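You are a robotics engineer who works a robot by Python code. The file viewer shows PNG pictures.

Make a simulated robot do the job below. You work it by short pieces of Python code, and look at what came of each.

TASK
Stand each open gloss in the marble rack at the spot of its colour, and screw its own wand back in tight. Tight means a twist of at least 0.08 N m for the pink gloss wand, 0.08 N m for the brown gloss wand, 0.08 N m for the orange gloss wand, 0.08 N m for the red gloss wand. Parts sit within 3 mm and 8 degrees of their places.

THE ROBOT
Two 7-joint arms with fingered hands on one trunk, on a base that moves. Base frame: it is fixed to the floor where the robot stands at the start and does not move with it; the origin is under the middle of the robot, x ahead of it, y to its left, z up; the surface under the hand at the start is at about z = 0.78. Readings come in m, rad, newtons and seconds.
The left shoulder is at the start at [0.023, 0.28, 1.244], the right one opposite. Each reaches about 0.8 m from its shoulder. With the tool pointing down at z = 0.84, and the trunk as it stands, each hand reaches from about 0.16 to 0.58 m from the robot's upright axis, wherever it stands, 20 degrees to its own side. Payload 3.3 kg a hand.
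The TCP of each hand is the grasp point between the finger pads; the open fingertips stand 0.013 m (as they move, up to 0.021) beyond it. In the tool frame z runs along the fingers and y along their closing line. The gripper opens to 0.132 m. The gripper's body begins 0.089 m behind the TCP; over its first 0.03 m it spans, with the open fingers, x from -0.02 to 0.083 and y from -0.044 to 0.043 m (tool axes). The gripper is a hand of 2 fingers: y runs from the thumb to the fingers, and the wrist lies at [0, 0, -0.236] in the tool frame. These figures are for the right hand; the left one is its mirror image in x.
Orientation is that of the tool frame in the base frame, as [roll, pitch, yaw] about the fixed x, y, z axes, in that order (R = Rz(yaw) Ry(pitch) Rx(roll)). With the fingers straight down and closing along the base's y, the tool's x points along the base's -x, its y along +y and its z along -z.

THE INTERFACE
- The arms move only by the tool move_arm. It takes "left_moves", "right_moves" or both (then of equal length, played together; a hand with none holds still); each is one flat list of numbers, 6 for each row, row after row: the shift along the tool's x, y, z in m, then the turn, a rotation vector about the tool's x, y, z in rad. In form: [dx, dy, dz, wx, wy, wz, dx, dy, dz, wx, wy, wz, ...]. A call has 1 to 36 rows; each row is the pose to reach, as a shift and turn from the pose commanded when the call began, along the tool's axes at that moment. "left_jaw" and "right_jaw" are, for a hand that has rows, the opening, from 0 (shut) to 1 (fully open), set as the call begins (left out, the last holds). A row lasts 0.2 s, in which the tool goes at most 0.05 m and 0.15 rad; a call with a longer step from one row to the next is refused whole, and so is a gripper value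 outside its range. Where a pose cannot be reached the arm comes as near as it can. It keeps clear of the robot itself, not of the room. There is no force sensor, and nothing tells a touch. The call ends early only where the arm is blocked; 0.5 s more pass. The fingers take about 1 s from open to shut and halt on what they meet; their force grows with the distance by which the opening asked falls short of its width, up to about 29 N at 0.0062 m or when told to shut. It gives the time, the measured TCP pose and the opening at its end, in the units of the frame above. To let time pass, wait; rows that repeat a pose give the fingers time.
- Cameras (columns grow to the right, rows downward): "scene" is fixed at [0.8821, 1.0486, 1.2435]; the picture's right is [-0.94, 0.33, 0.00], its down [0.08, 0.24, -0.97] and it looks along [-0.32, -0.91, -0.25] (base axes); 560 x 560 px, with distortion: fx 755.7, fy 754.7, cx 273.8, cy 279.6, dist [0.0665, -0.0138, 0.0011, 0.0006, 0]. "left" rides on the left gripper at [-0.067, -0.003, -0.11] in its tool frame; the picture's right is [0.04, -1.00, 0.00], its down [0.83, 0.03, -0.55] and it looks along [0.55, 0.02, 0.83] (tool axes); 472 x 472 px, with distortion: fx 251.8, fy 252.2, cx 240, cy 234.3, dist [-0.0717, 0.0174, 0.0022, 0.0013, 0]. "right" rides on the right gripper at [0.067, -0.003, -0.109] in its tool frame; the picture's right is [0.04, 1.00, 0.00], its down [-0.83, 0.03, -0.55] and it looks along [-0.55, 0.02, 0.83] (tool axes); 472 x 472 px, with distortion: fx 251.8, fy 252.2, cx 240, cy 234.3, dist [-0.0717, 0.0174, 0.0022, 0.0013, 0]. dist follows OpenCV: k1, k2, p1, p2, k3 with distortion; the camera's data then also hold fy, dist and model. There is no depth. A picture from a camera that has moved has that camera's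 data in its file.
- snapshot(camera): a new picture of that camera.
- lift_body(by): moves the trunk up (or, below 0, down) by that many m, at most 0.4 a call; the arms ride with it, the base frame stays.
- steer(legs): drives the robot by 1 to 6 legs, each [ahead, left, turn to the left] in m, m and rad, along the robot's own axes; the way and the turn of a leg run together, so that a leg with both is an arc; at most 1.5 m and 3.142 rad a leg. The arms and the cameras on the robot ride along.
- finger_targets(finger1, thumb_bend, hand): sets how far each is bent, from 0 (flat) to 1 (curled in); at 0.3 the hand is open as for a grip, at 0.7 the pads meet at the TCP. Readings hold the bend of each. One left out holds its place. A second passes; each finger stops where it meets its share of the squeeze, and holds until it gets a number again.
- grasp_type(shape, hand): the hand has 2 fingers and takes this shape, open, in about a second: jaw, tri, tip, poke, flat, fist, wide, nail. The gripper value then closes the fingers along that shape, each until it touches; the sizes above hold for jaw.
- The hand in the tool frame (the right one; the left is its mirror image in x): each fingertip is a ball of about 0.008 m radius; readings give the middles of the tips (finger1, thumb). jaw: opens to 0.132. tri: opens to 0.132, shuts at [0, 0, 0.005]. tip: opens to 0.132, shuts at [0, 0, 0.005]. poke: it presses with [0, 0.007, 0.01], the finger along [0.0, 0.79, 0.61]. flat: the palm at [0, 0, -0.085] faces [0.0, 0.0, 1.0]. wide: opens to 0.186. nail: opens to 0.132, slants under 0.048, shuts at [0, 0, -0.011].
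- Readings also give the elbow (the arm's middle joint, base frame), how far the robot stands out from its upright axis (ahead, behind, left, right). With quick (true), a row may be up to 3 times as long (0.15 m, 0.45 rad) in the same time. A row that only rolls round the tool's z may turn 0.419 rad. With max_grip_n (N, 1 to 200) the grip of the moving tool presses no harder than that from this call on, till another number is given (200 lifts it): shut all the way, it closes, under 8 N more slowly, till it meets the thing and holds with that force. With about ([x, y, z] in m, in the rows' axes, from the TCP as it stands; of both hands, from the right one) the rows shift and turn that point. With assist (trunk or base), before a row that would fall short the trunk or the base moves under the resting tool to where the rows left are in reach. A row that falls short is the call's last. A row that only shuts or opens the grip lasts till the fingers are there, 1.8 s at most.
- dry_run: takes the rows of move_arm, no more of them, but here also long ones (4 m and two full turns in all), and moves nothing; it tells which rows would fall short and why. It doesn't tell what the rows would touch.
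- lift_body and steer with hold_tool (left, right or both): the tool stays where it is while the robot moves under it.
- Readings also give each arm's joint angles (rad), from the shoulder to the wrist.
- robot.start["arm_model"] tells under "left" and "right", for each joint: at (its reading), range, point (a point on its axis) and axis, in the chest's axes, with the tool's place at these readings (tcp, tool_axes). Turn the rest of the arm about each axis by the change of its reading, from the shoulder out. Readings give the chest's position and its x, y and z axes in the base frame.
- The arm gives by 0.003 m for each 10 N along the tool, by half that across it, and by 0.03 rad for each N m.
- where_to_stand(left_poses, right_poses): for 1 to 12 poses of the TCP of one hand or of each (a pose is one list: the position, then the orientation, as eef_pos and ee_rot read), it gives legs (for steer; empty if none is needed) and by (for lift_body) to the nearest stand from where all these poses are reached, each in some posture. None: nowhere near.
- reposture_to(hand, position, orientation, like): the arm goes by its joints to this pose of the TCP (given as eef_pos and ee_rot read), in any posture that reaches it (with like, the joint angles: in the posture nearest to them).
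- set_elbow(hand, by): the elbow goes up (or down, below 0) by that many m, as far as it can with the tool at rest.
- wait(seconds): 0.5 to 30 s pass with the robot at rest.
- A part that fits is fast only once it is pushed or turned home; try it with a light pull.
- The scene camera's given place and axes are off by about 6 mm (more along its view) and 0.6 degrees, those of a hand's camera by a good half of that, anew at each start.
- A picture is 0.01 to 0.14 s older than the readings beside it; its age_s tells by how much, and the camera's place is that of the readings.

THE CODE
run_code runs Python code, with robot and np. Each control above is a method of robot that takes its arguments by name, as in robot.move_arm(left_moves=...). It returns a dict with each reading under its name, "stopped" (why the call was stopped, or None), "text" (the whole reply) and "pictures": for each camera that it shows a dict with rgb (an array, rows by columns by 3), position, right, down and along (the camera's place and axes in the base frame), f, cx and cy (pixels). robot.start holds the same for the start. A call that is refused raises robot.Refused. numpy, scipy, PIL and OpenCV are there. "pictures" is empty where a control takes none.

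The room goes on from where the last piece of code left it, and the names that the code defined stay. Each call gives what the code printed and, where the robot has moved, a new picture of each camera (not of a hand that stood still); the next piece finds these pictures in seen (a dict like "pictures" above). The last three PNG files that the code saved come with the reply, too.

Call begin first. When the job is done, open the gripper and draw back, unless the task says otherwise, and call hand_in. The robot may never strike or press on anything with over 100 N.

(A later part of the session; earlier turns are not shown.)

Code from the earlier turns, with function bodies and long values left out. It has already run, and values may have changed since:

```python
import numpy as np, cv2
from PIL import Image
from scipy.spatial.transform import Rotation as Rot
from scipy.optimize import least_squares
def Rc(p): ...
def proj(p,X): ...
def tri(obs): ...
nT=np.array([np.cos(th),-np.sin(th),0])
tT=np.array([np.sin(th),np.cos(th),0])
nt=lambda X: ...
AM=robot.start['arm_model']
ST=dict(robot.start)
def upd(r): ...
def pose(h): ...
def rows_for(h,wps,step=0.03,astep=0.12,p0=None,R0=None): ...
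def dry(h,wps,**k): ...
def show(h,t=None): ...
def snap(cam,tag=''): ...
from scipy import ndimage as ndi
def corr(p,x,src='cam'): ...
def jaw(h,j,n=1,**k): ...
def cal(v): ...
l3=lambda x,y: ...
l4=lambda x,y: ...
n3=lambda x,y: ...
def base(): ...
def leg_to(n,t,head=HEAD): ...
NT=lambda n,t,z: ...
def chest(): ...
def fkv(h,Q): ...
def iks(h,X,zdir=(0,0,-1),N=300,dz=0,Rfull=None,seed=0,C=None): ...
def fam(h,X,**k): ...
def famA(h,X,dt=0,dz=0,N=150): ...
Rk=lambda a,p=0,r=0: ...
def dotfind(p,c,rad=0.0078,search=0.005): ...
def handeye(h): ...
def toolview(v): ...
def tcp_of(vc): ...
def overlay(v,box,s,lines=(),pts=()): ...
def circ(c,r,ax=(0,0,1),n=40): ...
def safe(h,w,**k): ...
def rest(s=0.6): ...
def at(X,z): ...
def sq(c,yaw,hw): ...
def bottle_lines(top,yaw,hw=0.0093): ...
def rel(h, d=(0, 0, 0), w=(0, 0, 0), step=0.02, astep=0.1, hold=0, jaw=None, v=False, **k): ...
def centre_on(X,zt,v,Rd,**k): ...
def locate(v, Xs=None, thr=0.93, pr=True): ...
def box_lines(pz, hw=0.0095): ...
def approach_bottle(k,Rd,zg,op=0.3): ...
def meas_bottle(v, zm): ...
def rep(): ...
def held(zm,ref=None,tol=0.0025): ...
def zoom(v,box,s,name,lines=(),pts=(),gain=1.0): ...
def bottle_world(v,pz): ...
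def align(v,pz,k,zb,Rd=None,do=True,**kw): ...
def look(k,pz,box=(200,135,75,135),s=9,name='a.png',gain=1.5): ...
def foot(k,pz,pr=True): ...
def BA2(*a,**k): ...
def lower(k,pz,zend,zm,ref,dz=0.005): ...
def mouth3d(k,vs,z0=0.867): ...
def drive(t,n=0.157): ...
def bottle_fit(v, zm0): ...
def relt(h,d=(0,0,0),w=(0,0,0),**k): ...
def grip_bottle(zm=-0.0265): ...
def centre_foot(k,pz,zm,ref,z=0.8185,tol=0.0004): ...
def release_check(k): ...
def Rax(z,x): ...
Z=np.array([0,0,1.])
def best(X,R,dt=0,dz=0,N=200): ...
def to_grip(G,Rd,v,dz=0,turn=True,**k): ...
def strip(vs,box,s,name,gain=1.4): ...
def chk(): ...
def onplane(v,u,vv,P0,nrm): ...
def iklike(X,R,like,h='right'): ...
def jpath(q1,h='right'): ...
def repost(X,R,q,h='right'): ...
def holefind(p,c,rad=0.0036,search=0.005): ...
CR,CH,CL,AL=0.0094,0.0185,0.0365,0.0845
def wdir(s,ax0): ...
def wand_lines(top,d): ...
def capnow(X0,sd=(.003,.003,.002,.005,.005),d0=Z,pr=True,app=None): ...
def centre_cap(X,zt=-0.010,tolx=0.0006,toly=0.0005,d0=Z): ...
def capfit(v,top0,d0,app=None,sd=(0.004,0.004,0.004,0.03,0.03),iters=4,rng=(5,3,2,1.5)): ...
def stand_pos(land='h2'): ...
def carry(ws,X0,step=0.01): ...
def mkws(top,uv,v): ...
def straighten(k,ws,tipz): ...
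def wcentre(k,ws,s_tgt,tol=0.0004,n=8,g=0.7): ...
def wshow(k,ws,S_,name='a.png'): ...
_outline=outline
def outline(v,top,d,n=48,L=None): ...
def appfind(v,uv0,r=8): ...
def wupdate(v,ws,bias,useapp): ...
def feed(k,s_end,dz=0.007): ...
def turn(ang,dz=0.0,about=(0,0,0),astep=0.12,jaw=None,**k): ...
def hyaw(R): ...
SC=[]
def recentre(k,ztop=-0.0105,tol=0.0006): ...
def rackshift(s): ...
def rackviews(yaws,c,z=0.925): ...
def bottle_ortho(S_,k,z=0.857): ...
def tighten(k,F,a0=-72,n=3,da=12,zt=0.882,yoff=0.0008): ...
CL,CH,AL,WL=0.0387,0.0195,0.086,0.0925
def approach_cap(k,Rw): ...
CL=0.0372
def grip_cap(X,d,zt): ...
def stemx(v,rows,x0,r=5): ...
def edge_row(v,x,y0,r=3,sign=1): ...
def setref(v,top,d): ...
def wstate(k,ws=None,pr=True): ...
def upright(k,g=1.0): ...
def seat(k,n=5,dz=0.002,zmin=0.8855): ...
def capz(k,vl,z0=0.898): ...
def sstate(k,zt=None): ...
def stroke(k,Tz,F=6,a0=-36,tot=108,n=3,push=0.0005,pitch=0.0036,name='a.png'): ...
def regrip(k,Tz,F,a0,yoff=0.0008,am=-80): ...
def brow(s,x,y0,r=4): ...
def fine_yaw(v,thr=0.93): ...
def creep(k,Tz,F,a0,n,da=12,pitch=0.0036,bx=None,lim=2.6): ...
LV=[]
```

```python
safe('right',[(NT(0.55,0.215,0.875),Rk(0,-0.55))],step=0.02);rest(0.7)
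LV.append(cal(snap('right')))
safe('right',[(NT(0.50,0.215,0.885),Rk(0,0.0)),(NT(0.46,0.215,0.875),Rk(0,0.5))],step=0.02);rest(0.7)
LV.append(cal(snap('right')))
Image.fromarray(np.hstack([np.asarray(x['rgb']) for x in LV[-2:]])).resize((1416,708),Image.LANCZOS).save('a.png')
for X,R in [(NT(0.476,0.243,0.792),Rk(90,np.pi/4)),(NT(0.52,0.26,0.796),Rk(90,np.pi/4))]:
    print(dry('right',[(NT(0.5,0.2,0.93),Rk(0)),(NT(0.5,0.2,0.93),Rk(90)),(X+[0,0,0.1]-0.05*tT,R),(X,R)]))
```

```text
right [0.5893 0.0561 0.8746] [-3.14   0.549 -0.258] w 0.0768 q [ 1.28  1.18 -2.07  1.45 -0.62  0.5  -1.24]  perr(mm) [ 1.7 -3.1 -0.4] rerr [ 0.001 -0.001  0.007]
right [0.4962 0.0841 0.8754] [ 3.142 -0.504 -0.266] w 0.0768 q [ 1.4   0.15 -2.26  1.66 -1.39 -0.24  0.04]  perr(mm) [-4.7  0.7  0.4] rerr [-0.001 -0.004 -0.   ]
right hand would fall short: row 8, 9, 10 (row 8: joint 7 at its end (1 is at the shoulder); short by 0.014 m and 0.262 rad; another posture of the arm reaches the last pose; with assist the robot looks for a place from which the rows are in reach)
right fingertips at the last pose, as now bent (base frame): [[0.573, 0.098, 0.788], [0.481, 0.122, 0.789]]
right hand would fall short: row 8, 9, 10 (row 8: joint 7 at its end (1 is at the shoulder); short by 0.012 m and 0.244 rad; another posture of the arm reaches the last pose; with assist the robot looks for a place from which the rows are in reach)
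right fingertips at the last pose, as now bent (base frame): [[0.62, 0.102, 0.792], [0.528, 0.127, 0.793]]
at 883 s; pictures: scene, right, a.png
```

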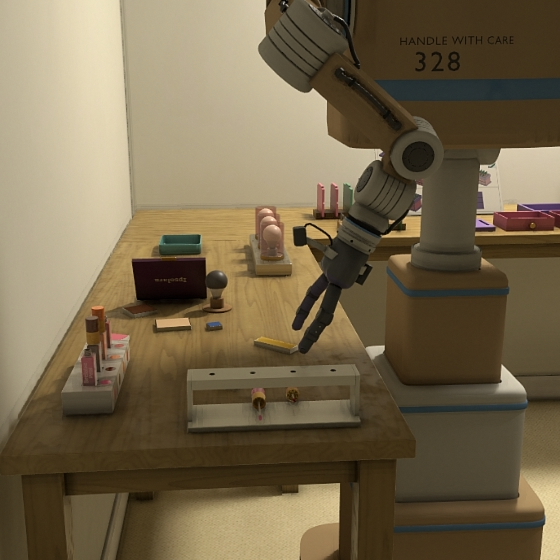

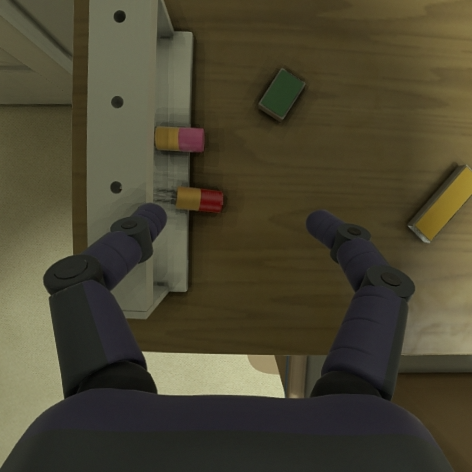

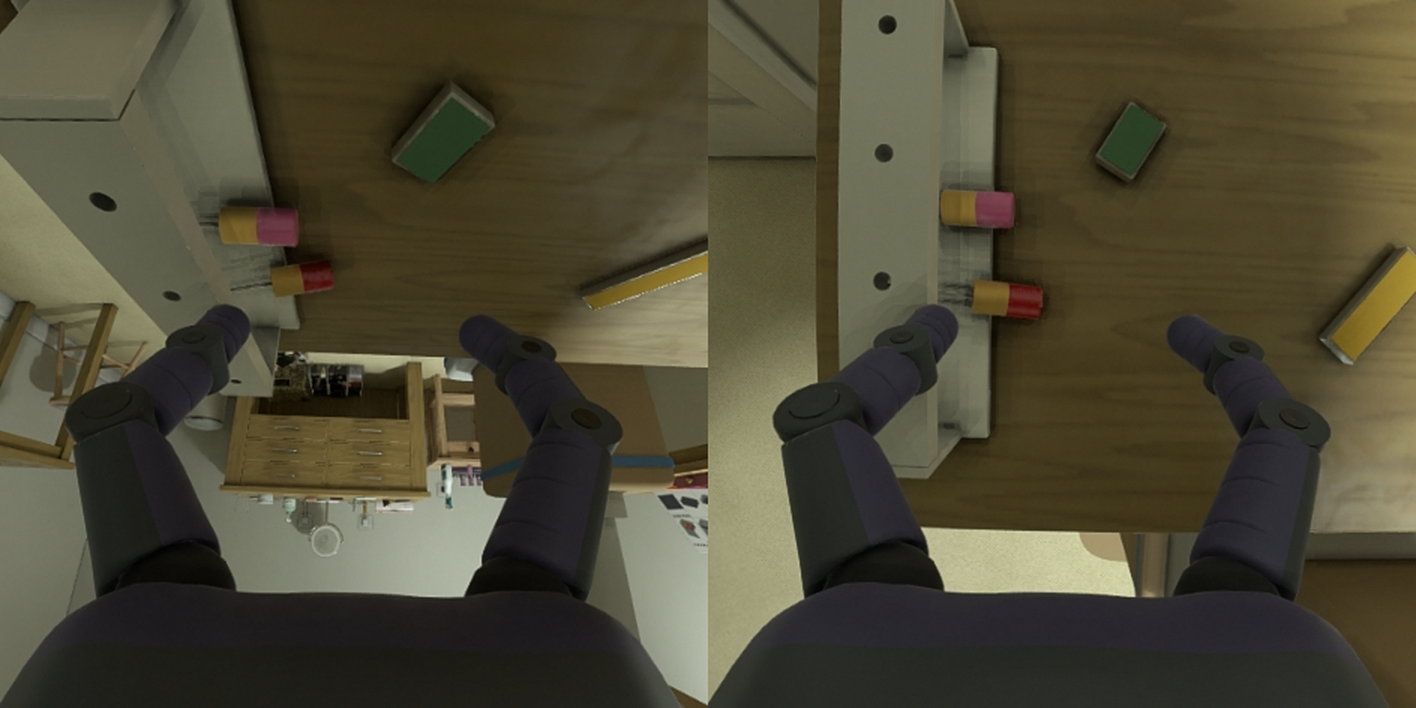

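```python
OL=[CH]
def outline(v,top,d,n=48,L=None): return _outline(v,top,d,n,OL[0])
# rough points (top centre, bottom centre) per view
rough={'p':[((216,140.5),(215.3,179)),((210,171),(161,169.5)),((197,151.5),(147,150)),((204,139.5),(156,138))],
       'r':[((269,123.5),(265.5,164)),((231.5,221),(189,223)),((221,183.5),(181.5,187.5)),((222.5,201),(177,198.5))]}
LW={}
for k in 'pr':
    A,ea=tri([(v,*r[0]) for v,r in zip(LV,rough[k])]);B,eb=tri([(v,*r[1]) for v,r in zip(LV,rough[k])])
    d=(B-A)/np.linalg.norm(B-A);LW[k]=(A,d);print(k,nt(A),nt(B),np.linalg.norm(B-A),ea,eb,nt(d))
OL[0]=CL;F={};ims=[]
for k in 'pr':
    row=[]
    for i,v in enumerate(LV):
        X,d,e=capfit(v,*LW[k],sd=(.002,.002,.002,.05,.05),rng=(3,2,1.5,1.5));F[k,i]=(X,d);print(k,i,nt(X),nt(d),round(e,2))
        c=proj(v,X+d*CL/2);row.append(np.clip(overlay(v,(int(c[0])-35,int(c[1])-30,70,60),5,wand_lines(X,d))*1.4,0,255).astype(np.uint8))
    ims.append(np.hstack(row))
OL[0]=CH
Image.fromarray(np.vstack(ims)).save('a.png')
```

```text
p [0.5215 0.2454 0.7978] [0.5215 0.285  0.7981] 0.03959073250454008 [0.0011, 0.0007, 0.0005, 0.0008] [0.001, 0.001, 0.0003, 0.0003] [-0.      1.      0.0066]
r [0.4715 0.2278 0.7913] [0.4715 0.2658 0.7978] 0.03858387212655322 [0.0016, 0.0012, 0.0005, 0.0006] [0.0012, 0.0009, 0.0003, 0.0002] [0.0009 0.9855 0.1695]
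p 0 [0.5219 0.2462 0.7993] [0.0126 0.9999 0.0003] 0.12
p 1 [0.5225 0.2454 0.8017] [-0.0019  0.9999 -0.0119] 0.24
p 2 [0.5231 0.2456 0.7985] [-0.0048  1.      0.0007] 0.13
p 3 [0.5201 0.2461 0.8011] [ 0.0203  0.9996 -0.0174] 0.25
r 0 [0.4721 0.2294 0.7925] [0.0268 0.9804 0.1953] 0.14
r 1 [0.4716 0.2286 0.7918] [0.0302 0.9797 0.198 ] 0.27
r 2 [0.4727 0.2291 0.7908] [-0.013   0.9794  0.2016] 0.19
r 3 [0.4706 0.229  0.7921] [0.051  0.9787 0.1988] 0.2
at 883 s; pictures: a.png
```

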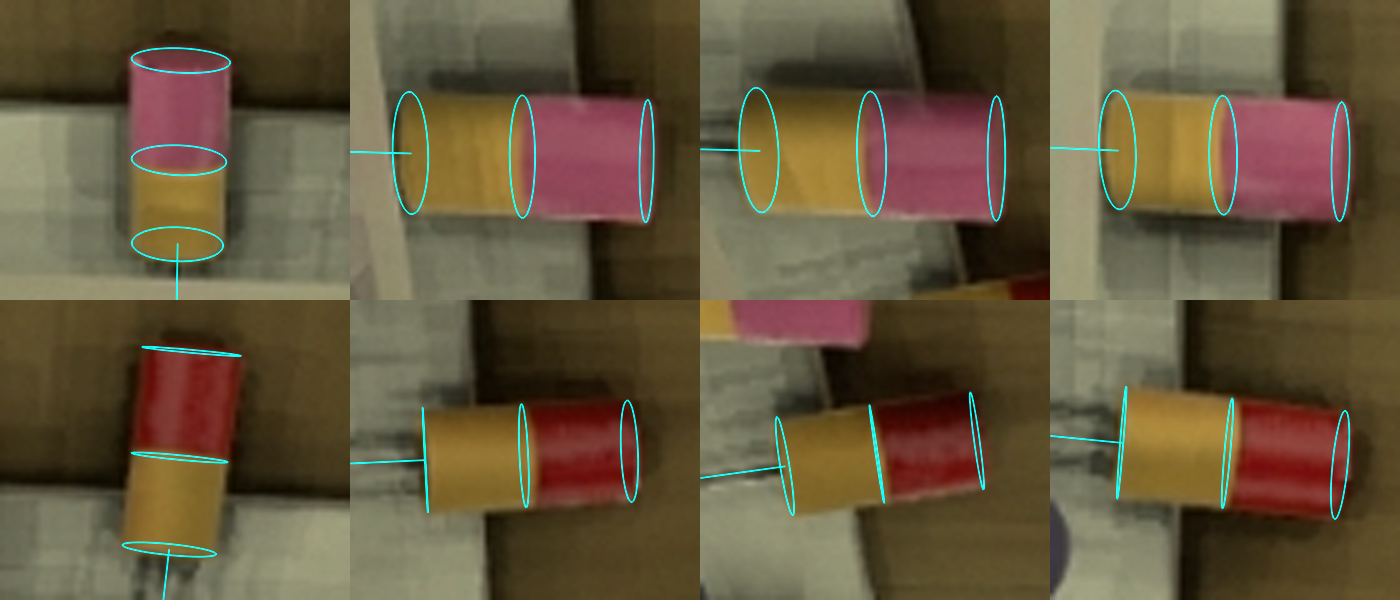

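```python
def sil(v,top,d,r,L,n=40):
    global CR
    c=CR;CR=r
    try: return _outline(v,top,d,n,L)
    finally: CR=c
def edges(v,Pts,rng):
    ch=np.asarray(v['rgb']).astype(np.float32);uv=proj(v,Pts)
    hull=cv2.convexHull(uv.astype(np.float32))[:,0];cen=hull.mean(0);N=[]
    e=np.roll(hull,-1,0)-hull;L2=(e*e).sum(1).clip(1e-9)
    for q in uv:
        tt=(((q-hull)*e).sum(1)/L2).clip(0,1);j=np.argmin(np.linalg.norm(hull+tt[:,None]*e-q,axis=1));nn=np.array([e[j,1],-e[j,0]])/np.sqrt(L2[j]);N.append(nn*np.sign(nn@(q-cen)))
    N=np.array(N);ts=np.arange(-rng,rng+.01,.1);S=uv[:,None]+ts[None,:,None]*N[:,None]
    smp=lambda S:np.stack([ndi.map_coordinates(ch[...,c],[S[...,1],S[...,0]],order=1) for c in range(3)],-1)
    g=np.linalg.norm(smp(S+0.7*N[:,None])-smp(S-0.7*N[:,None]),axis=-1)
    gm=g.max(1,keepdims=True);wg=np.clip(g-0.7*gm,0,None);off=(wg*ts).sum(1)/wg.sum(1).clip(1e-9)
    return uv+off[:,None]*N,N,np.clip(gm[:,0]/25,0,1)
HS={'h1':NT(0.421,0.293,0.848),'h2':NT(0.476,0.294,0.848),'h3':NT(0.531,0.295,0.848),'h4':NT(0.586,0.296,0.848)}
hob=[]
for i,v in enumerate(LV):
    for h in HS:
        u=proj(v,HS[h])
        if not(8<u[0]<464 and 8<u[1]<380): continue
        uv,q,X=holefind(v,HS[h],search=0.005);print(i,h,np.round(uv,1),round(float(q),2),nt(X))
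        if q>0.85: hob.append((i,h,uv))
```

```text
0 h1 [322.5 214.7] 0.5 [0.4207 0.2944 0.848 ]
0 h2 [262.1 213. ] 0.8 [0.476  0.2958 0.848 ]
0 h3 [200.7 210.7] 0.83 [0.5312 0.2964 0.848 ]
0 h4 [139.6 208.5] 0.78 [0.5864 0.2969 0.848 ]
1 h1 [150.8 303.4] 0.77 [0.4202 0.2935 0.848 ]
1 h2 [132.6 257.1] 0.5 [0.4713 0.2989 0.848 ]
1 h3 [121.  183.1] 0.85 [0.5301 0.2948 0.848 ]
1 h4 [98.4 82.5] 0.86 [0.5848 0.2955 0.848 ]
2 h1 [157.1 254.1] 0.68 [0.4202 0.2938 0.848 ]
2 h2 [138. 230.] 0.32 [0.4794 0.2954 0.848 ]
2 h3 [114.3 197.1] 0.82 [0.5308 0.2953 0.848 ]
2 h4 [ 68.3 134.5] 0.83 [0.5857 0.296  0.848 ]
3 h1 [126.2 266.6] 0.39 [0.4228 0.2873 0.848 ]
3 h2 [115.6 187. ] 0.84 [0.4752 0.2949 0.848 ]
3 h3 [116.8 101.7] 0.85 [0.5301 0.2955 0.848 ]
3 h4 [119.2  16.1] 0.84 [0.585  0.2962 0.848 ]
at 883 s; pictures: none, as the robot has not moved
```

```python
hob=[]
for i,v in enumerate(LV):
    for h in HS:
        uv,q,X=holefind(v,HS[h],search=0.005)
        if q>0.66: hob.append((i,h,uv))
def jointfit(views,W,hob,iters=4,rng=(3,2,1.5,1.5)):
    ks=list(W);hs=sorted({h for _,h,_ in hob});nv=len(views)
    x=np.r_[np.concatenate([np.r_[W[k][0],0,0,W[k][2],W[k][3]] for k in ks]),np.zeros(6*nv),np.concatenate([HS[h] for h in hs])];x0=x.copy()
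    o1=7*len(ks);o2=o1+6*nv
    un=lambda x:({k:(x[7*j:7*j+3],wdir(np.r_[0,0,0,x[7*j+3:7*j+5]],W[k][1]) if abs(W[k][1][2])>0.7 else (lambda d:d/np.linalg.norm(d))(W[k][1]+x[7*j+3]*nT+x[7*j+4]*Z),x[7*j+5],x[7*j+6]) for j,k in enumerate(ks)},[corr(v,x[o1+6*i:o1+6*i+6]) for i,v in enumerate(views)],{h:x[o2+3*j:o2+3*j+3] for j,h in enumerate(hs)})
    for it in range(iters):
        w,vs,_=un(x);obs=[]
        for k in ks:
            top,d,r,L=w[k]
            for i,v in enumerate(vs):
                Pts=sil(v,top,d,r,L);tg,N,wt=edges(v,Pts,rng[it]);loc=Pts-top;al=loc@d;obs.append((k,i,al/L,(loc-al[:,None]*d)/r,tg,N,wt))
        def res(x):
            w,vs,H=un(x);out=[]
            for k,i,al,rad,tg,N,wt in obs:
                top,d,r,L=w[k];rr=rad-np.outer(rad@d,d);e=wt*((proj(vs[i],top+al[:,None]*L*d+r*rr)-tg)*N).sum(1)/0.7;out.append(np.sign(e)*np.sqrt(0.5*(np.sqrt(1+4*e*e)-1)))
            for i,h,uv in hob: out.append((proj(vs[i],H[h])-uv)/0.3)
            out.append((x[o1:o2].reshape(-1,6)/[.0007,.0007,.0007,.002,.002,.002]).ravel());out.append((x[o2:]-x0[o2:])/0.003)
            return np.concatenate(out)
        x=least_squares(res,x,x_scale=1e-3).x
    return un(x)
Wf,LVc,Hf=jointfit(LV,{k:(F[k,0][0],F[k,0][1],CR,CL) for k in 'pr'},hob)
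for k in Wf: print(k,nt(Wf[k][0]),nt(Wf[k][1]),'dia %.4f len %.4f'%(2*Wf[k][2],Wf[k][3]))
print({h:nt(X) for h,X in Hf.items()})
ims=[]
for k in 'pr':
    top,d,r,L=Wf[k];row=[]
    for v in LVc:
        c=proj(v,top+d*L/2);row.append(np.clip(overlay(v,(int(c[0])-35,int(c[1])-30,70,60),5,[circ(top,r,d),circ(top+d*L,r,d),np.array([top+d*L,top+d*0.07]),np.array([NT(0.4,0.2585,0.788),NT(0.6,0.2605,0.788)])])*1.4,0,255).astype(np.uint8))
    ims.append(np.hstack(row))
Image.fromarray(np.vstack(ims)).save('a.png')
```

```text
p [0.5214 0.2459 0.7975] [ 0.012   0.9999 -0.002 ] dia 0.0190 len 0.0381
r [0.4709 0.2298 0.7893] [0.0523 0.961  0.2714] dia 0.0189 len 0.0377
{'h1': array([0.4212, 0.2937, 0.8484]), 'h2': array([0.4755, 0.2945, 0.8485]), 'h3': array([0.5305, 0.2954, 0.8479]), 'h4': array([0.5855, 0.2961, 0.8479])}
at 883 s; pictures: a.png
```

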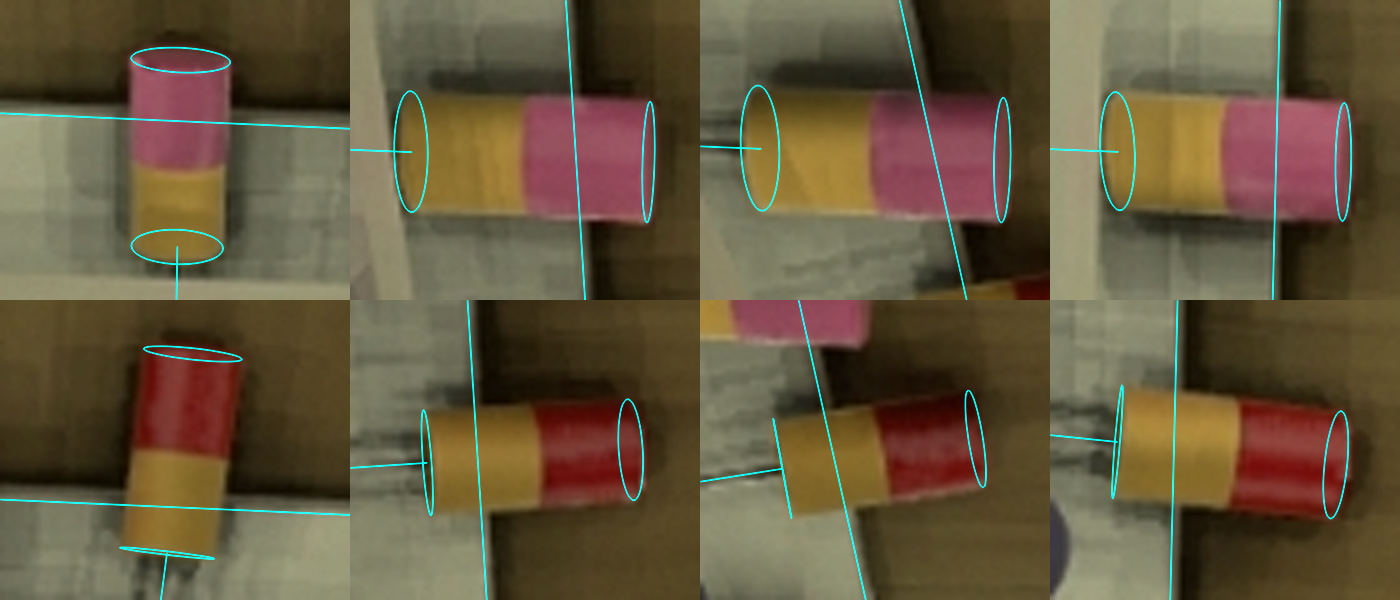

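```python
print([j['range'] for j in (robot.start['arm_model']['right']['joints'] if isinstance(robot.start['arm_model']['right'],dict) and 'joints' in robot.start['arm_model']['right'] else [])])
print(chest(),ST['right_joint angles'])
```

```text
[]
(array([ 0.1292, -0.1255,  1.341 ]), array([[ 0.2637, -0.9646,  0.0016],
       [ 0.9646,  0.2637,  0.0068],
       [-0.007 , -0.0002,  1.    ]])) [1.405, 0.148, -2.26, 1.655, -1.386, -0.239, 0.035]
at 883 s; pictures: none, as the robot has not moved
```

```python
print(np.array(AM['right']['range']))
PR=np.radians(58)
for dt in (0,-0.06,-0.12,-0.18):
    print('dt',dt)
    print('  grip r ',best(NT(0.4715,0.241,0.7925),Rk(87,PR),dt=dt))
    print('  grip p ',best(NT(0.5215,0.258,0.7975),Rk(90,np.radians(48)),dt=dt))
    print('  lifted ',best(NT(0.49,0.17,0.93),Rk(90,PR),dt=dt))
    print('  rolled ',best(NT(0.49,0.20,0.96),Rk(-90,-np.radians(43)),dt=dt))
    print('  stand  ',best(NT(0.5305,0.2954,0.875),Rk(-90,-np.radians(43)),dt=dt))
```

```text
[[-1.1519  2.9671]
 [-0.4014  2.5656]
 [-2.5656  2.5656]
 [ 0.0349  2.5133]
 [-1.4661  1.4661]
 [-2.0071  2.0071]
 [-3.002   3.002 ]]
dt 0
  grip r  [-0.35  0.47 -0.66  1.52  0.6  -0.16  2.1 ] 0.81 | [ 0.35  0.65 -2.01  1.38  1.23 -0.66  2.71] 0.23
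  grip p  [-0.36  0.61 -0.42  1.64  0.2  -0.37  2.2 ] 0.80 | [ 0.36  0.94 -1.71  1.59  0.73 -0.57  2.8 ] 0.21
  lifted  [-0.43  1.   -1.13  2.22  1.15 -0.38  1.98] 0.29 | [-0.86 -0.12  0.41  2.24 -0.45 -0.31  1.73] 0.27
  rolled  [-0.72  0.67 -0.04  2.46 -0.04 -0.97 -0.87] 0.05 | [ 2.67  2.05  2.48  2.46  0.64 -0.96 -0.95] 0.05
  stand   [-0.32  0.29  0.22  1.9  -0.47 -0.78 -1.08] 0.61 | [ 0.82  1.14 -1.92  1.91  0.34 -0.75 -0.09] 0.61
dt -0.06
  grip r  [-0.2   0.42 -0.59  1.42  0.47 -0.21  2.1 ] 0.82 | [ 0.48  0.64 -1.97  1.31  1.01 -0.68  2.86] 0.15
  grip p  [-0.2   0.47 -0.26  1.5   0.   -0.4   2.1 ] 0.87 | [ 0.95  0.75 -2.47  1.45  0.66 -0.73 -2.92] 0.08
  lifted  [-0.14  1.02 -1.23  2.16  1.07 -0.55  2.11] 0.35 | [-0.66 -0.06  0.35  2.19 -0.4  -0.47  1.74] 0.33
  rolled  [-0.28  0.07  0.48  2.32 -1.14 -1.08 -0.69] 0.19 | [ 1.22  1.2  -2.34  2.33  0.52 -1.04 -0.2 ] 0.18
  stand   [-0.1   0.5  -0.06  1.72 -0.38 -0.76 -0.88] 0.79 | [ 0.86  1.06 -1.76  1.74  0.07 -0.68  0.05] 0.78
dt -0.12
  grip r  [ 0.    0.41 -0.67  1.25  0.41 -0.24  2.19] 0.81 | [ 0.83  0.5  -2.43  1.18  0.77 -0.86 -2.87] 0.13
  grip p  [ 0.03  0.47 -0.35  1.3  -0.04 -0.39  2.16] 0.84 | [ 0.98  0.69 -2.35  1.28  0.43 -0.61 -2.78] 0.22
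  lifted  [ 0.24  1.04 -1.46  2.05  0.95 -0.69  2.34] 0.46 | [-0.46  0.04  0.25  2.08 -0.3  -0.58  1.75] 0.43
  rolled  [-0.08  0.03  0.44  2.13 -1.02 -1.17 -0.87] 0.38 | [ 0.31  1.1  -0.84  2.16 -0.39 -0.98  0.02] 0.35
  stand   [ 0.2   0.64 -0.4   1.5  -0.35 -0.68 -0.65] 1.02 | [ 0.93  0.93 -1.69  1.51 -0.1  -0.57  0.12] 0.88
dt -0.18
  grip r  [ 0.19  0.33 -0.65  1.02  0.31 -0.2   2.21] 0.73 | [ 0.85  0.45 -2.3   0.97  0.53 -0.71 -2.74] 0.26
  grip p  [ 0.26  0.39 -0.36  1.02 -0.11 -0.34  2.12] 0.79 | [ 0.98  0.58 -2.25  1.01  0.26 -0.44 -2.69] 0.31
  lifted  [ 0.03  0.89 -0.85  1.93  0.46 -0.68  2.38] 0.59 | [-0.22 -0.09  0.36  1.93 -0.4  -0.67  1.62] 0.32
  rolled  [ 0.07  0.38  0.06  1.93 -0.78 -1.09 -0.65] 0.59 | [ 0.81  1.05 -1.29  1.95 -0.48 -0.86  0.23] 0.57
  stand   [ 0.8   0.76 -1.29  1.2  -0.27 -0.46 -0.09] 1.16 | [ 0.35  0.34 -0.08  1.19 -0.37 -0.71 -1.1 ] 0.75
at 883 s; pictures: none, as the robot has not moved
```

```python
safe('right',[(NT(0.48,0.23,0.96),Rk(0))],step=0.025,jaw=0.24);rest(0.5)
drive(-0.235)
print(nt(pose('right')[0]))
Rr=Rk(87,PR)
Gr=Wf['r'][0]+0.012*Wf['r'][1]
print(nt(Gr),nt(Rr[:,2]),nt(Rr[:,1]),Rr[:,1]@Wf['r'][1])
w=[(NT(0.48,0.12,0.95),Rk(60)),(NT(0.47,0.19,0.90),Rr),(Gr,Rr),(Gr+[0,0,0.01]-0.08*tT,Rr),(NT(0.49,0.17,0.95),Rr)]
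print(dry('right',w))
```

```text
right [0.5275 0.0941 0.9607] [ 3.142  0.009 -0.263] w 0.0301 q [ 1.74  0.84 -2.17  2.04 -1.09 -0.1  -0.44]  perr(mm) [3.3 1.7 0.7] rerr [0.003 0.009 0.002]
base [ 0.1615 -0.2304  0.    ] [ 0.0936 -0.2653  1.312 ]
[0.477  0.0939 0.9602]
[0.4716 0.2413 0.7925] [ 0.0385  0.8472 -0.5299] [ 0.999  -0.0454  0.    ] 0.008550804693196527
right hand would fall short: row 6, 7, 9, 10, 11 (row 6: joint 3, 7 at its end (1 is at the shoulder); short by 0.014 m and 0.175 rad; another posture of the arm reaches the last pose; with assist the robot looks for a place from which the rows are in reach)
right fingertips at the last pose, as now bent (base frame): [[0.542, 0.028, 0.948], [0.496, 0.042, 0.948]]
at 887 s; pictures: scene, right, left
```

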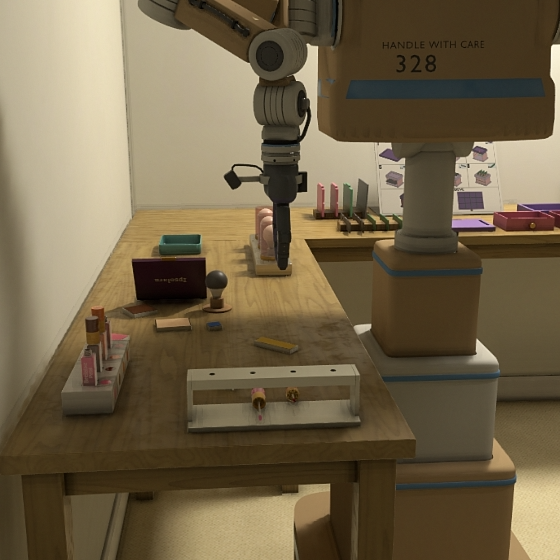

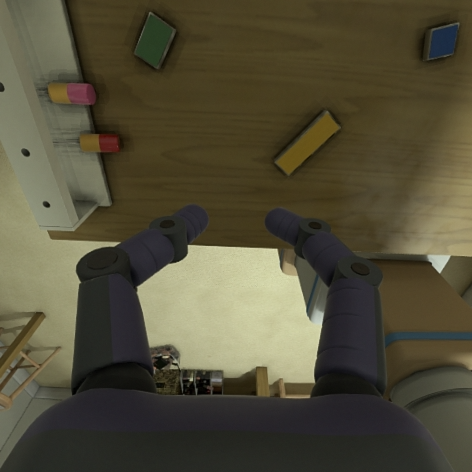

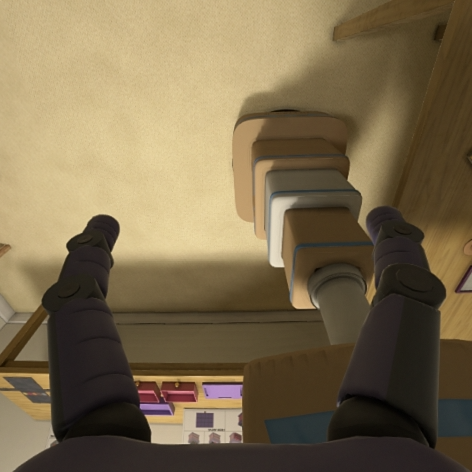

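```python
Xa=NT(0.48,0.19,0.98)
print(best(Xa,Rr));print(best(Gr,Rr))
qa,e=iklike(Xa,Rr,[0.1,0.8,-0.7,1.9,0.4,-0.7,2.25]);print(qa,e);jpath(qa)
q=qa
for X,R in [(NT(0.47,0.19,0.88),Rr),(Gr,Rr),(Gr+[0,0,0.01]-0.08*tT,Rr),(NT(0.49,0.19,0.95),Rr),(NT(0.49,0.19,0.95),Rr@Rot.from_rotvec([0,0,-1.57]).as_matrix()),(NT(0.49,0.19,0.95),Rk(-90,-np.radians(43))),(NT(0.53,0.295,0.95),Rk(-90,-np.radians(43))),(NT(0.53,0.295,0.875),Rk(-90,-np.radians(43)))]:
    q,e=iklike(X,R,q);print(np.round(q,2),round(e,4))
```

```text
[ 0.69  1.04 -1.81  2.15  1.04 -0.96  2.39] 0.36 | [-0.18  0.77 -0.57  2.18  0.51 -0.86  2.1 ] 0.34
[ 0.05  0.38 -0.64  1.2   0.37 -0.23  2.19] 0.78 | [ 0.84  0.5  -2.39  1.14  0.69 -0.82 -2.83] 0.17
[-0.1012  0.8477 -0.7118  2.174   0.5989 -0.872   2.1465] 8.967709620781438e-06
   [0.477 0.092 0.963] [-0.01  0.   -1.  ]
   [0.346 0.097 0.944] [-0.32  0.19 -0.93]
   [0.254 0.113 0.967] [-0.53  0.4  -0.75]
   [0.223 0.149 1.003] [-0.55  0.63 -0.55]
   [0.26  0.192 1.022] [-0.37  0.82 -0.44]
   [0.354 0.214 1.011] [-0.07  0.89 -0.44]
   [0.48 0.19 0.98] [ 0.26  0.81 -0.53]
[-0.09  0.67 -0.79  1.79  0.6  -0.57  2.18] 0.0
[ 0.11  0.45 -0.82  1.19  0.45 -0.28  2.32] 0.0001
[-0.12  0.55 -0.85  1.46  0.63 -0.31  2.25] 0.0
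[-0.11  0.85 -0.73  2.06  0.57 -0.76  2.22] 0.0
[ 0.06  0.95 -1.    2.06  0.69 -0.79  0.74] 0.0
[ 0.49  1.14 -1.1   2.11 -0.29 -0.95  0.04] 0.0
[ 0.69  0.98 -1.02  1.66 -0.51 -0.68  0.02] 0.0
[ 0.6   0.86 -1.1   1.43 -0.24 -0.57 -0.17] 0.0
at 887 s; pictures: none, as the robot has not moved
```

```python
Xa=NT(0.48,0.19,0.97);Rlow=Rr@Rot.from_rotvec([0,0,np.pi]).as_matrix()
safe('right',[(NT(0.48,0.13,0.97),Rk(-90)),(Xa,Rlow)],step=0.03,astep=0.13);print(nt(np.array(ST['right_elbow'])))
r=upd(robot.set_elbow(hand='right',by=-0.12));show('right');print(nt(np.array(ST['right_elbow'])))
print(dry('right',[(Xa,Rlow@Rot.from_rotvec([0,0,1.57]).as_matrix()),(Xa,Rr),(NT(0.47,0.19,0.88),Rr),(Gr,Rr)]))
```

```text
right [0.5123 0.0532 0.9702] [-3.139  1.011 -1.883] w 0.0322 q [ 0.92  0.98 -2.16  2.12  1.2  -0.97 -0.69]  perr(mm) [-1.1 -0.7  0.2] rerr [-0.002 -0.001  0.003]
[ 0.6657 -0.0706  1.2195]
right [0.5115 0.0536 0.9708] [-3.138  1.008 -1.88 ] w 0.0322 q [-0.28  0.6  -0.37  2.16  0.37 -0.82 -1.14] 
[ 0.5944 -0.2481  1.0958]
right hand would fall short: row 8, 9, 10 (row 8: joint 3, 7 at its end (1 is at the shoulder); short by 0.001 m and 0.681 rad; another posture of the arm reaches the last pose; with assist the robot looks for a place from which the rows are in reach)
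right fingertips at the last pose, as now bent (base frame): [[0.546, 0.103, 0.79], [0.5, 0.117, 0.79]]
at 895 s; pictures: scene, right
```

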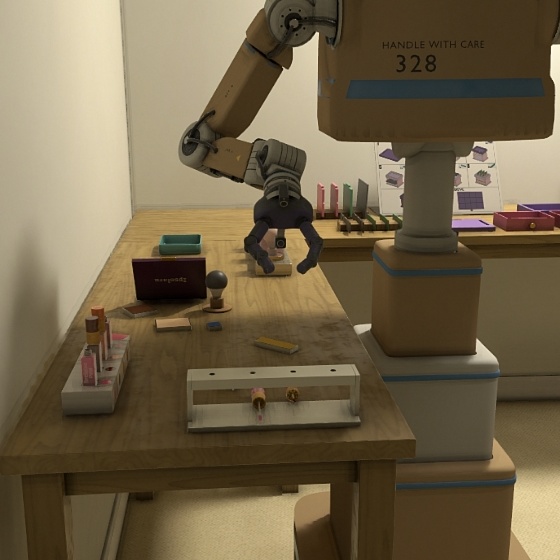

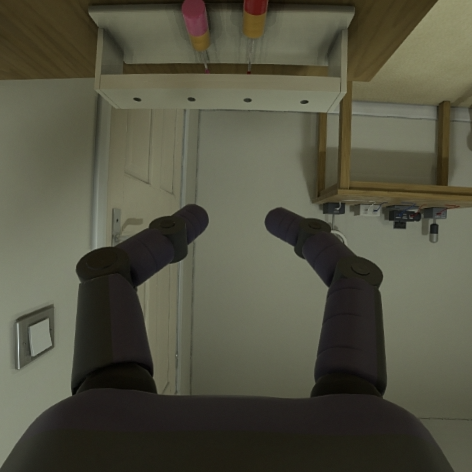

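```python
turn(np.pi,astep=0.25);show('right',(Xa,Rr));print(nt(np.array(ST['right_elbow'])))
print(dry('right',[(NT(0.47,0.19,0.88),Rr),(Gr,Rr)]))
print(robot.dry_run(right_moves=[float(x) for x in rows_for('right',[(NT(0.47,0.19,0.88),Rr),(Gr,Rr)],step=0.015).ravel()])['text'])
```

```text
right [0.5143 0.053  0.9705] [-3.136 -1.016  1.249] w 0.0322 q [-0.35  0.06  0.14  2.16 -0.14 -0.79  1.73]  perr(mm) [ 0.9 -0.9  0.5] rerr [0.004 0.002 0.001]
[ 0.4588 -0.2849  1.0585]
every row is in reach
right fingertips at the last pose, as now bent (base frame): [[0.543, 0.102, 0.79], [0.497, 0.116, 0.79]]
every row is in reach
right fingertips at the last pose, as now bent (base frame): [[0.543, 0.102, 0.79], [0.497, 0.116, 0.79]]
at 899 s; pictures: scene, right
```

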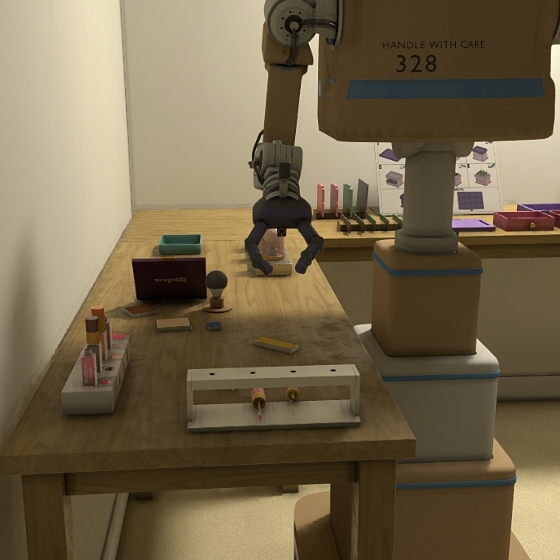

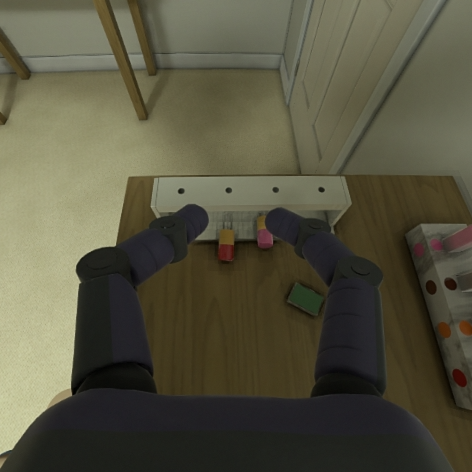

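```python
HS.update(Hf)
def locst(v,thr=0.66,pr=True):
    v=cal(v);ob=[]
    for h in HS:
        u=proj(v,HS[h])
        if not(10<u[0]<462 and 10<u[1]<380) or (HS[h]-v['position'])@v['along']<0.03: continue
        uv,q,X=holefind(v,HS[h],search=0.005)
        if q>thr and np.linalg.norm(X-HS[h])<0.004: ob.append((0,h,uv))
    if not ob: print('no holes');return v
    vs,d,_=BA2([v],ob,HS,fixed=list(HS),sp=0.001,sr=0.0015,spx=0.3)
    if pr: print('holes',[o[1] for o in ob],'corr',np.round(d[0]*1e3,1))
    return vs[0]
safe('right',[(NT(0.47,0.19,0.88),Rr),(Gr-0.045*Rr[:,2],Rr)],step=0.015,jaw=0.22);rest(0.7)
print(nt(np.array(ST['right_elbow'])))
v=snap('right');vl=locst(v);PV=[cal(v)]
OL[0]=CL
for k in 'rp':
    X,d,e=capfit(vl,Wf[k][0],Wf[k][1],sd=(.002,.002,.0005,.03,.03),rng=(3,2,1.5,1.5));print(k,nt(X),nt(d),e)
OL[0]=CH
zoom(vl,(180,110,150,150),4.5,'a.png',wand_lines(*Wf['r'][:2])+wand_lines(*Wf['p'][:2]),gain=1.4)
```

```text
right [0.5084 0.0691 0.8154] [ 3.136 -1.011  1.257] w 0.0282 q [-0.22  0.01  0.09  1.49 -0.03 -0.25  1.59]  perr(mm) [ 1.2 -0.3 -1. ] rerr [-0.002 -0.002 -0.001]
[ 0.4443 -0.2444  1.0502]
holes ['h1', 'h2', 'h3', 'h4'] corr [-0.5 -0.8  0.2  0.1 -0.7  1.5]
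r [0.471  0.2305 0.7894] [0.0507 0.9614 0.2706] 0.19958521782128297
p [0.5213 0.2462 0.7976] [0.0107 0.9999 0.0067] 0.11151307871422102
at 902 s; pictures: scene, right, a.png
```

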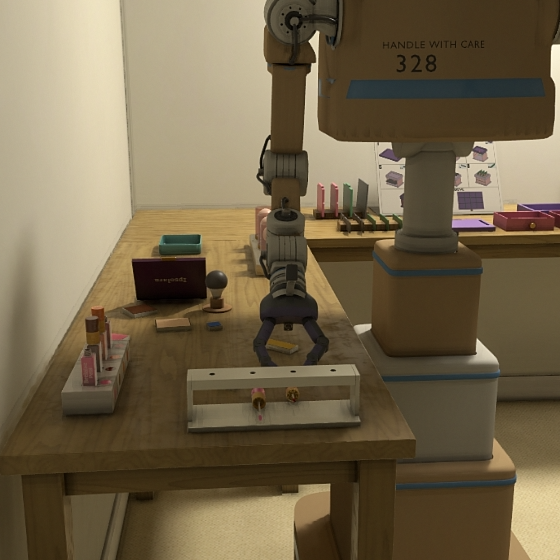

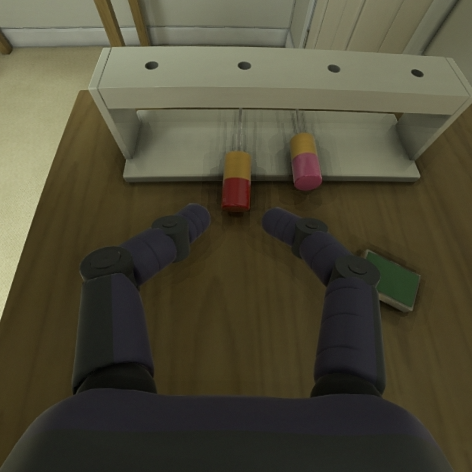

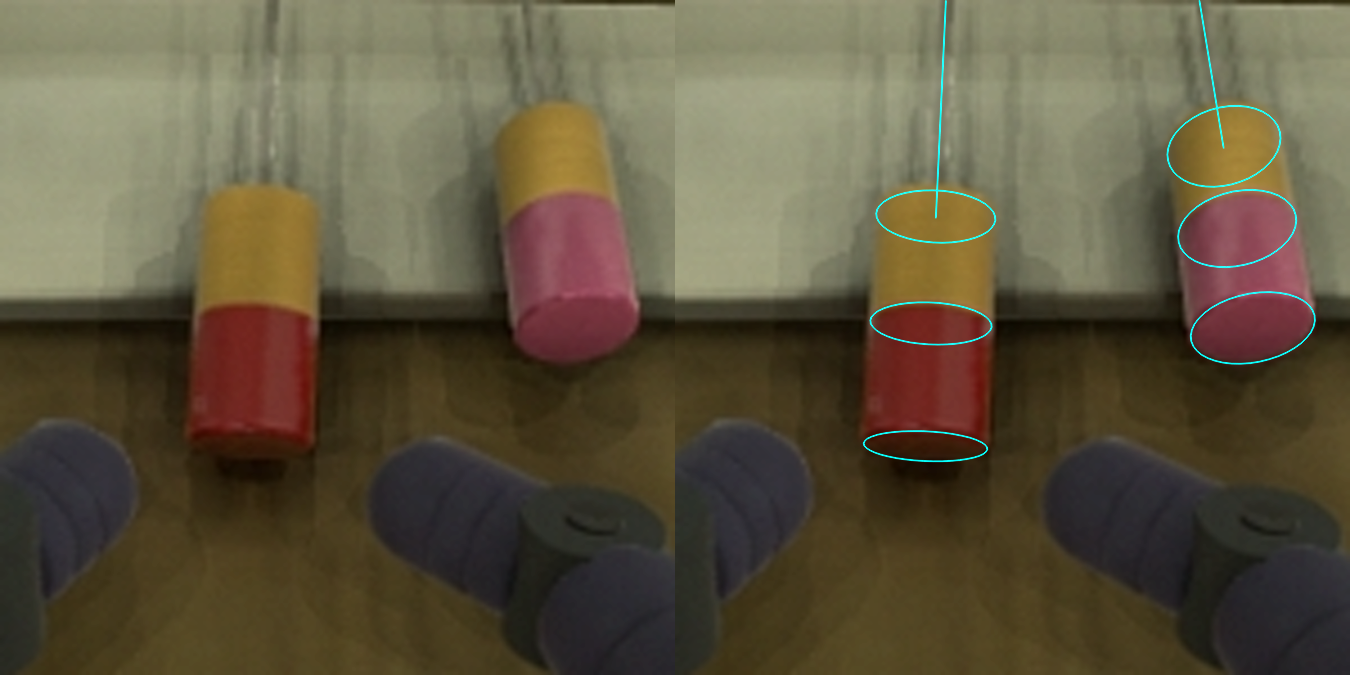

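```python
topr=NT(0.471,0.2302,0.7893);dr=Wf['r'][1];Gr=topr+0.0135*dr
def servo(G,Rd,back=0,tol=0.0006,n=5,step=0.005,loc=locst):
    for i in range(n):
        vl=loc(snap('right'),pr=False);T,R=tcp_of(vl);e=G-back*Rd[:,2]-(T+R@np.array([0,0,0.005]));w=Rot.from_matrix(Rd@R.T).as_rotvec()
        print('  err',np.round(nt(e)*1e3,1),np.round(w,3))
        if np.abs(nt(e)).max()<tol+back*0.05: break
        rel('right',e*(1 if np.linalg.norm(e)>0.004 else 0.75),w*(np.linalg.norm(w)>0.008),step=step);rest(0.5)
    return vl
vl=servo(Gr,Rr,back=0.012);v1=vl
vl=servo(Gr,Rr,back=0.0,step=0.003)
zoom(vl,(170,140,170,140),4,'a.png',wand_lines(topr,dr)+wand_lines(*Wf['p'][:2]),gain=1.4)
```

```text
err [  0.5  24.1 -14.6] [0.004 0.001 0.002]
  err [1.2 0.3 0.6] [0.004 0.001 0.002]
  err [1.4 0.3 0.1] [0.003 0.002 0.003]
  err [-0.2  0.5 -0.1] [0.004 0.001 0.002]
  err [ 0.3 10.7 -6.4] [0.004 0.001 0.002]
  err [-0.2 -0.2 -0.5] [0.005 0.001 0.   ]
at 908 s; pictures: scene, right, a.png
```

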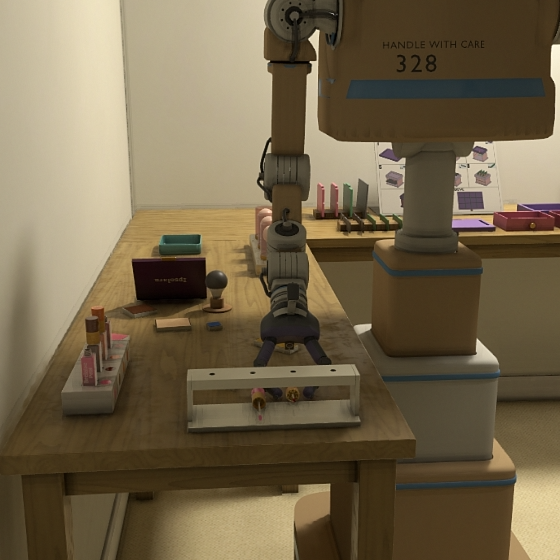

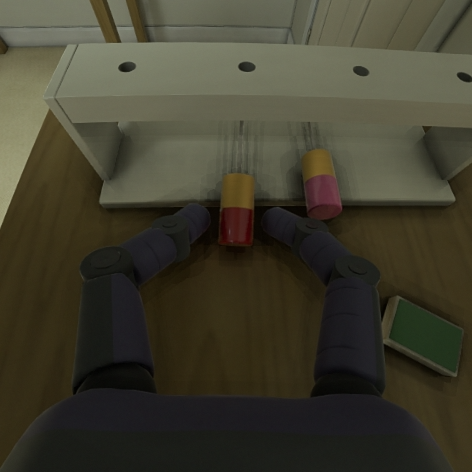

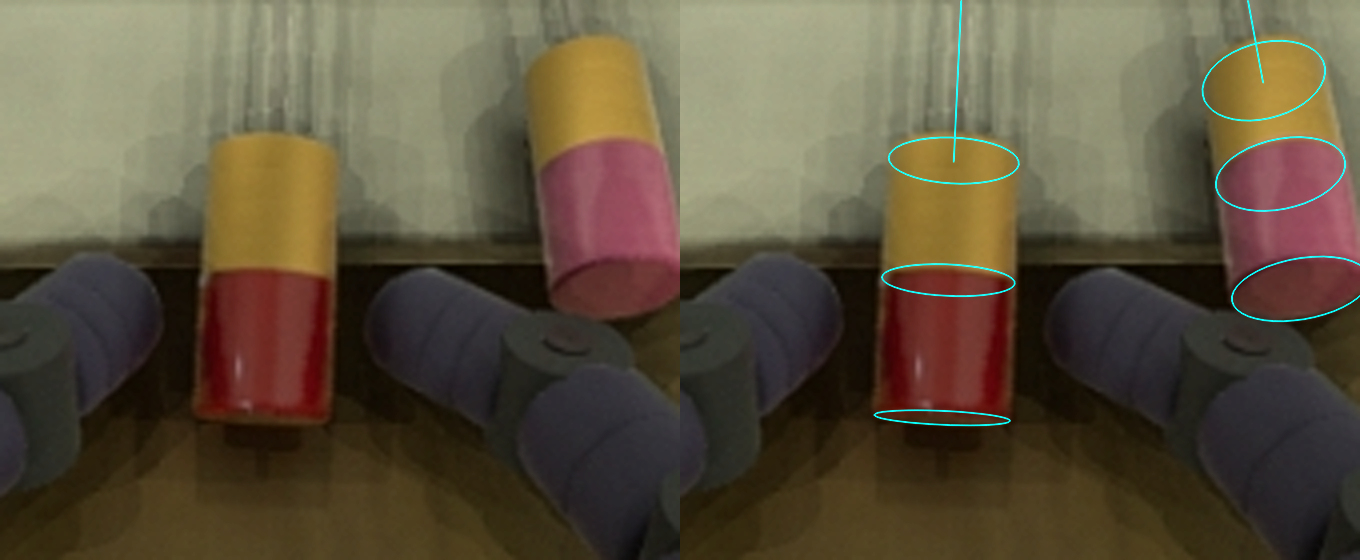

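```python
T,R=tcp_of(vl);X0=R.T@(topr-T);d0=R.T@dr;print(X0,d0)
def lyfit(X0,d0,pr=True,sd=(.002,.002,.002,.06,.06)):
    v=snap('right');OL[0]=0.0377
    try: X,d,e=capfit(toolview(v),np.array(X0,float),np.array(d0,float),sd=sd,rng=(4,2.5,1.5,1.5))
    finally: OL[0]=CH
    off=(np.array([0,0,0.005])-X);al=off@d
    if pr: print('  w %.4f'%ST['right_gripper_width'],'top',np.round(X*1e3,1),'dir',np.round(d,3),'ang %.1f'%np.degrees(np.arctan2(d[0],d[2])),'along %.1f'%(al*1e3),'perp',np.round((off-al*d)*1e3,1),'e %.2f'%e)
    return v,X,d
vs_=[];v,X,d=lyfit(X0,d0);vs_.append(v)
jaw('right',0.0,max_grip_n=6);rest(0.6);v,X,d=lyfit(X0,d0);vs_.append(v)
rel('right',(0,0,0.004),step=0.002);rest(0.8);v,X,d=lyfit(X,d);vs_.append(v)
strip(vs_,(195,110,90,150),5,'a.png')
```

```text
[-0.0105 -0.0003 -0.0039] [0.7428 0.009  0.6695]
  w 0.0282 top [-10.3  -0.3  -4.1] dir [0.738 0.009 0.675] ang 47.6 along 13.7 perp [ 0.2  0.2 -0.2] e 0.12
  w 0.0139 top [-10.4  -0.3  -4.4] dir [0.741 0.014 0.671] ang 47.8 along 14.0 perp [ 0.   0.1 -0. ] e 0.12
  w 0.0138 top [-10.4  -0.3  -4.3] dir [0.736 0.015 0.677] ang 47.4 along 14.0 perp [ 0.1  0.  -0.2] e 0.11
at 911 s; pictures: scene, right, a.png
```

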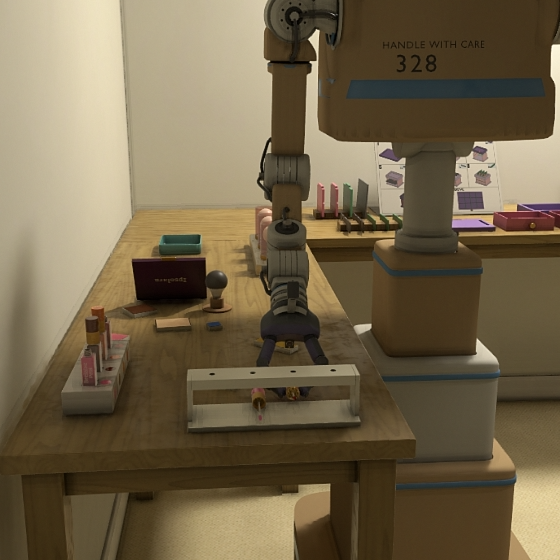

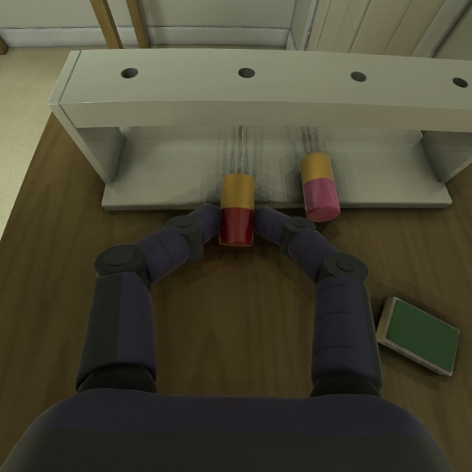

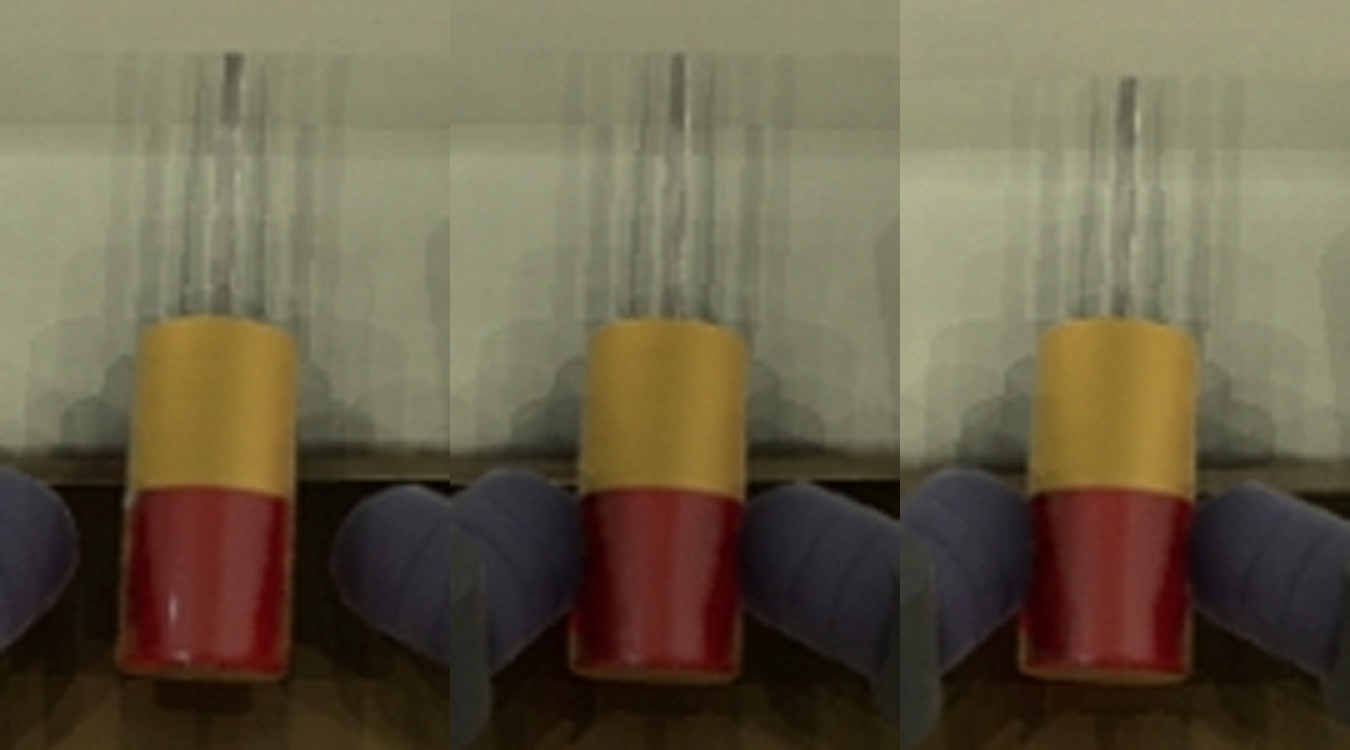

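```python
X1=X.copy();vs_=[]
def chk():
    global X,d
    v,X,d=lyfit(X,d);vs_.append(v);assert ST['right_gripper_width']>0.01 and np.linalg.norm(X-X1)<0.005
rel('right',-0.035*tT+0.003*Z,step=0.005);rest(0.5);chk()
rel('right',-0.04*tT+0.004*Z,step=0.006);rest(0.5);chk()
safe('right',[(NT(0.475,0.16,0.89),Rr)],step=0.008);rest(0.5);chk()
strip(vs_,(195,60,90,200),4.5,'a.png')
```

```text
w 0.0138 top [-10.3  -0.1  -4.6] dir [0.743 0.005 0.67 ] ang 48.0 along 14.0 perp [-0.1  0.1  0.2] e 0.13
  w 0.0138 top [-10.3  -0.2  -4.5] dir [0.744 0.006 0.669] ang 48.0 along 14.0 perp [-0.1  0.1  0.1] e 0.10
right [0.5018 0.0273 0.8881] [ 3.135 -1.016  1.257] w 0.0138 q [-0.44  0.02  0.1   1.92 -0.06 -0.47  1.63]  perr(mm) [ 1.3  0.9 -1.9] rerr [ 0.002 -0.004 -0.002]
  w 0.0138 top [-12.2  -0.1  -0.9] dir [0.791 0.012 0.612] ang 52.3 along 13.2 perp [ 1.7 -0.  -2.2] e 0.26
at 919 s; pictures: scene, right, a.png
```

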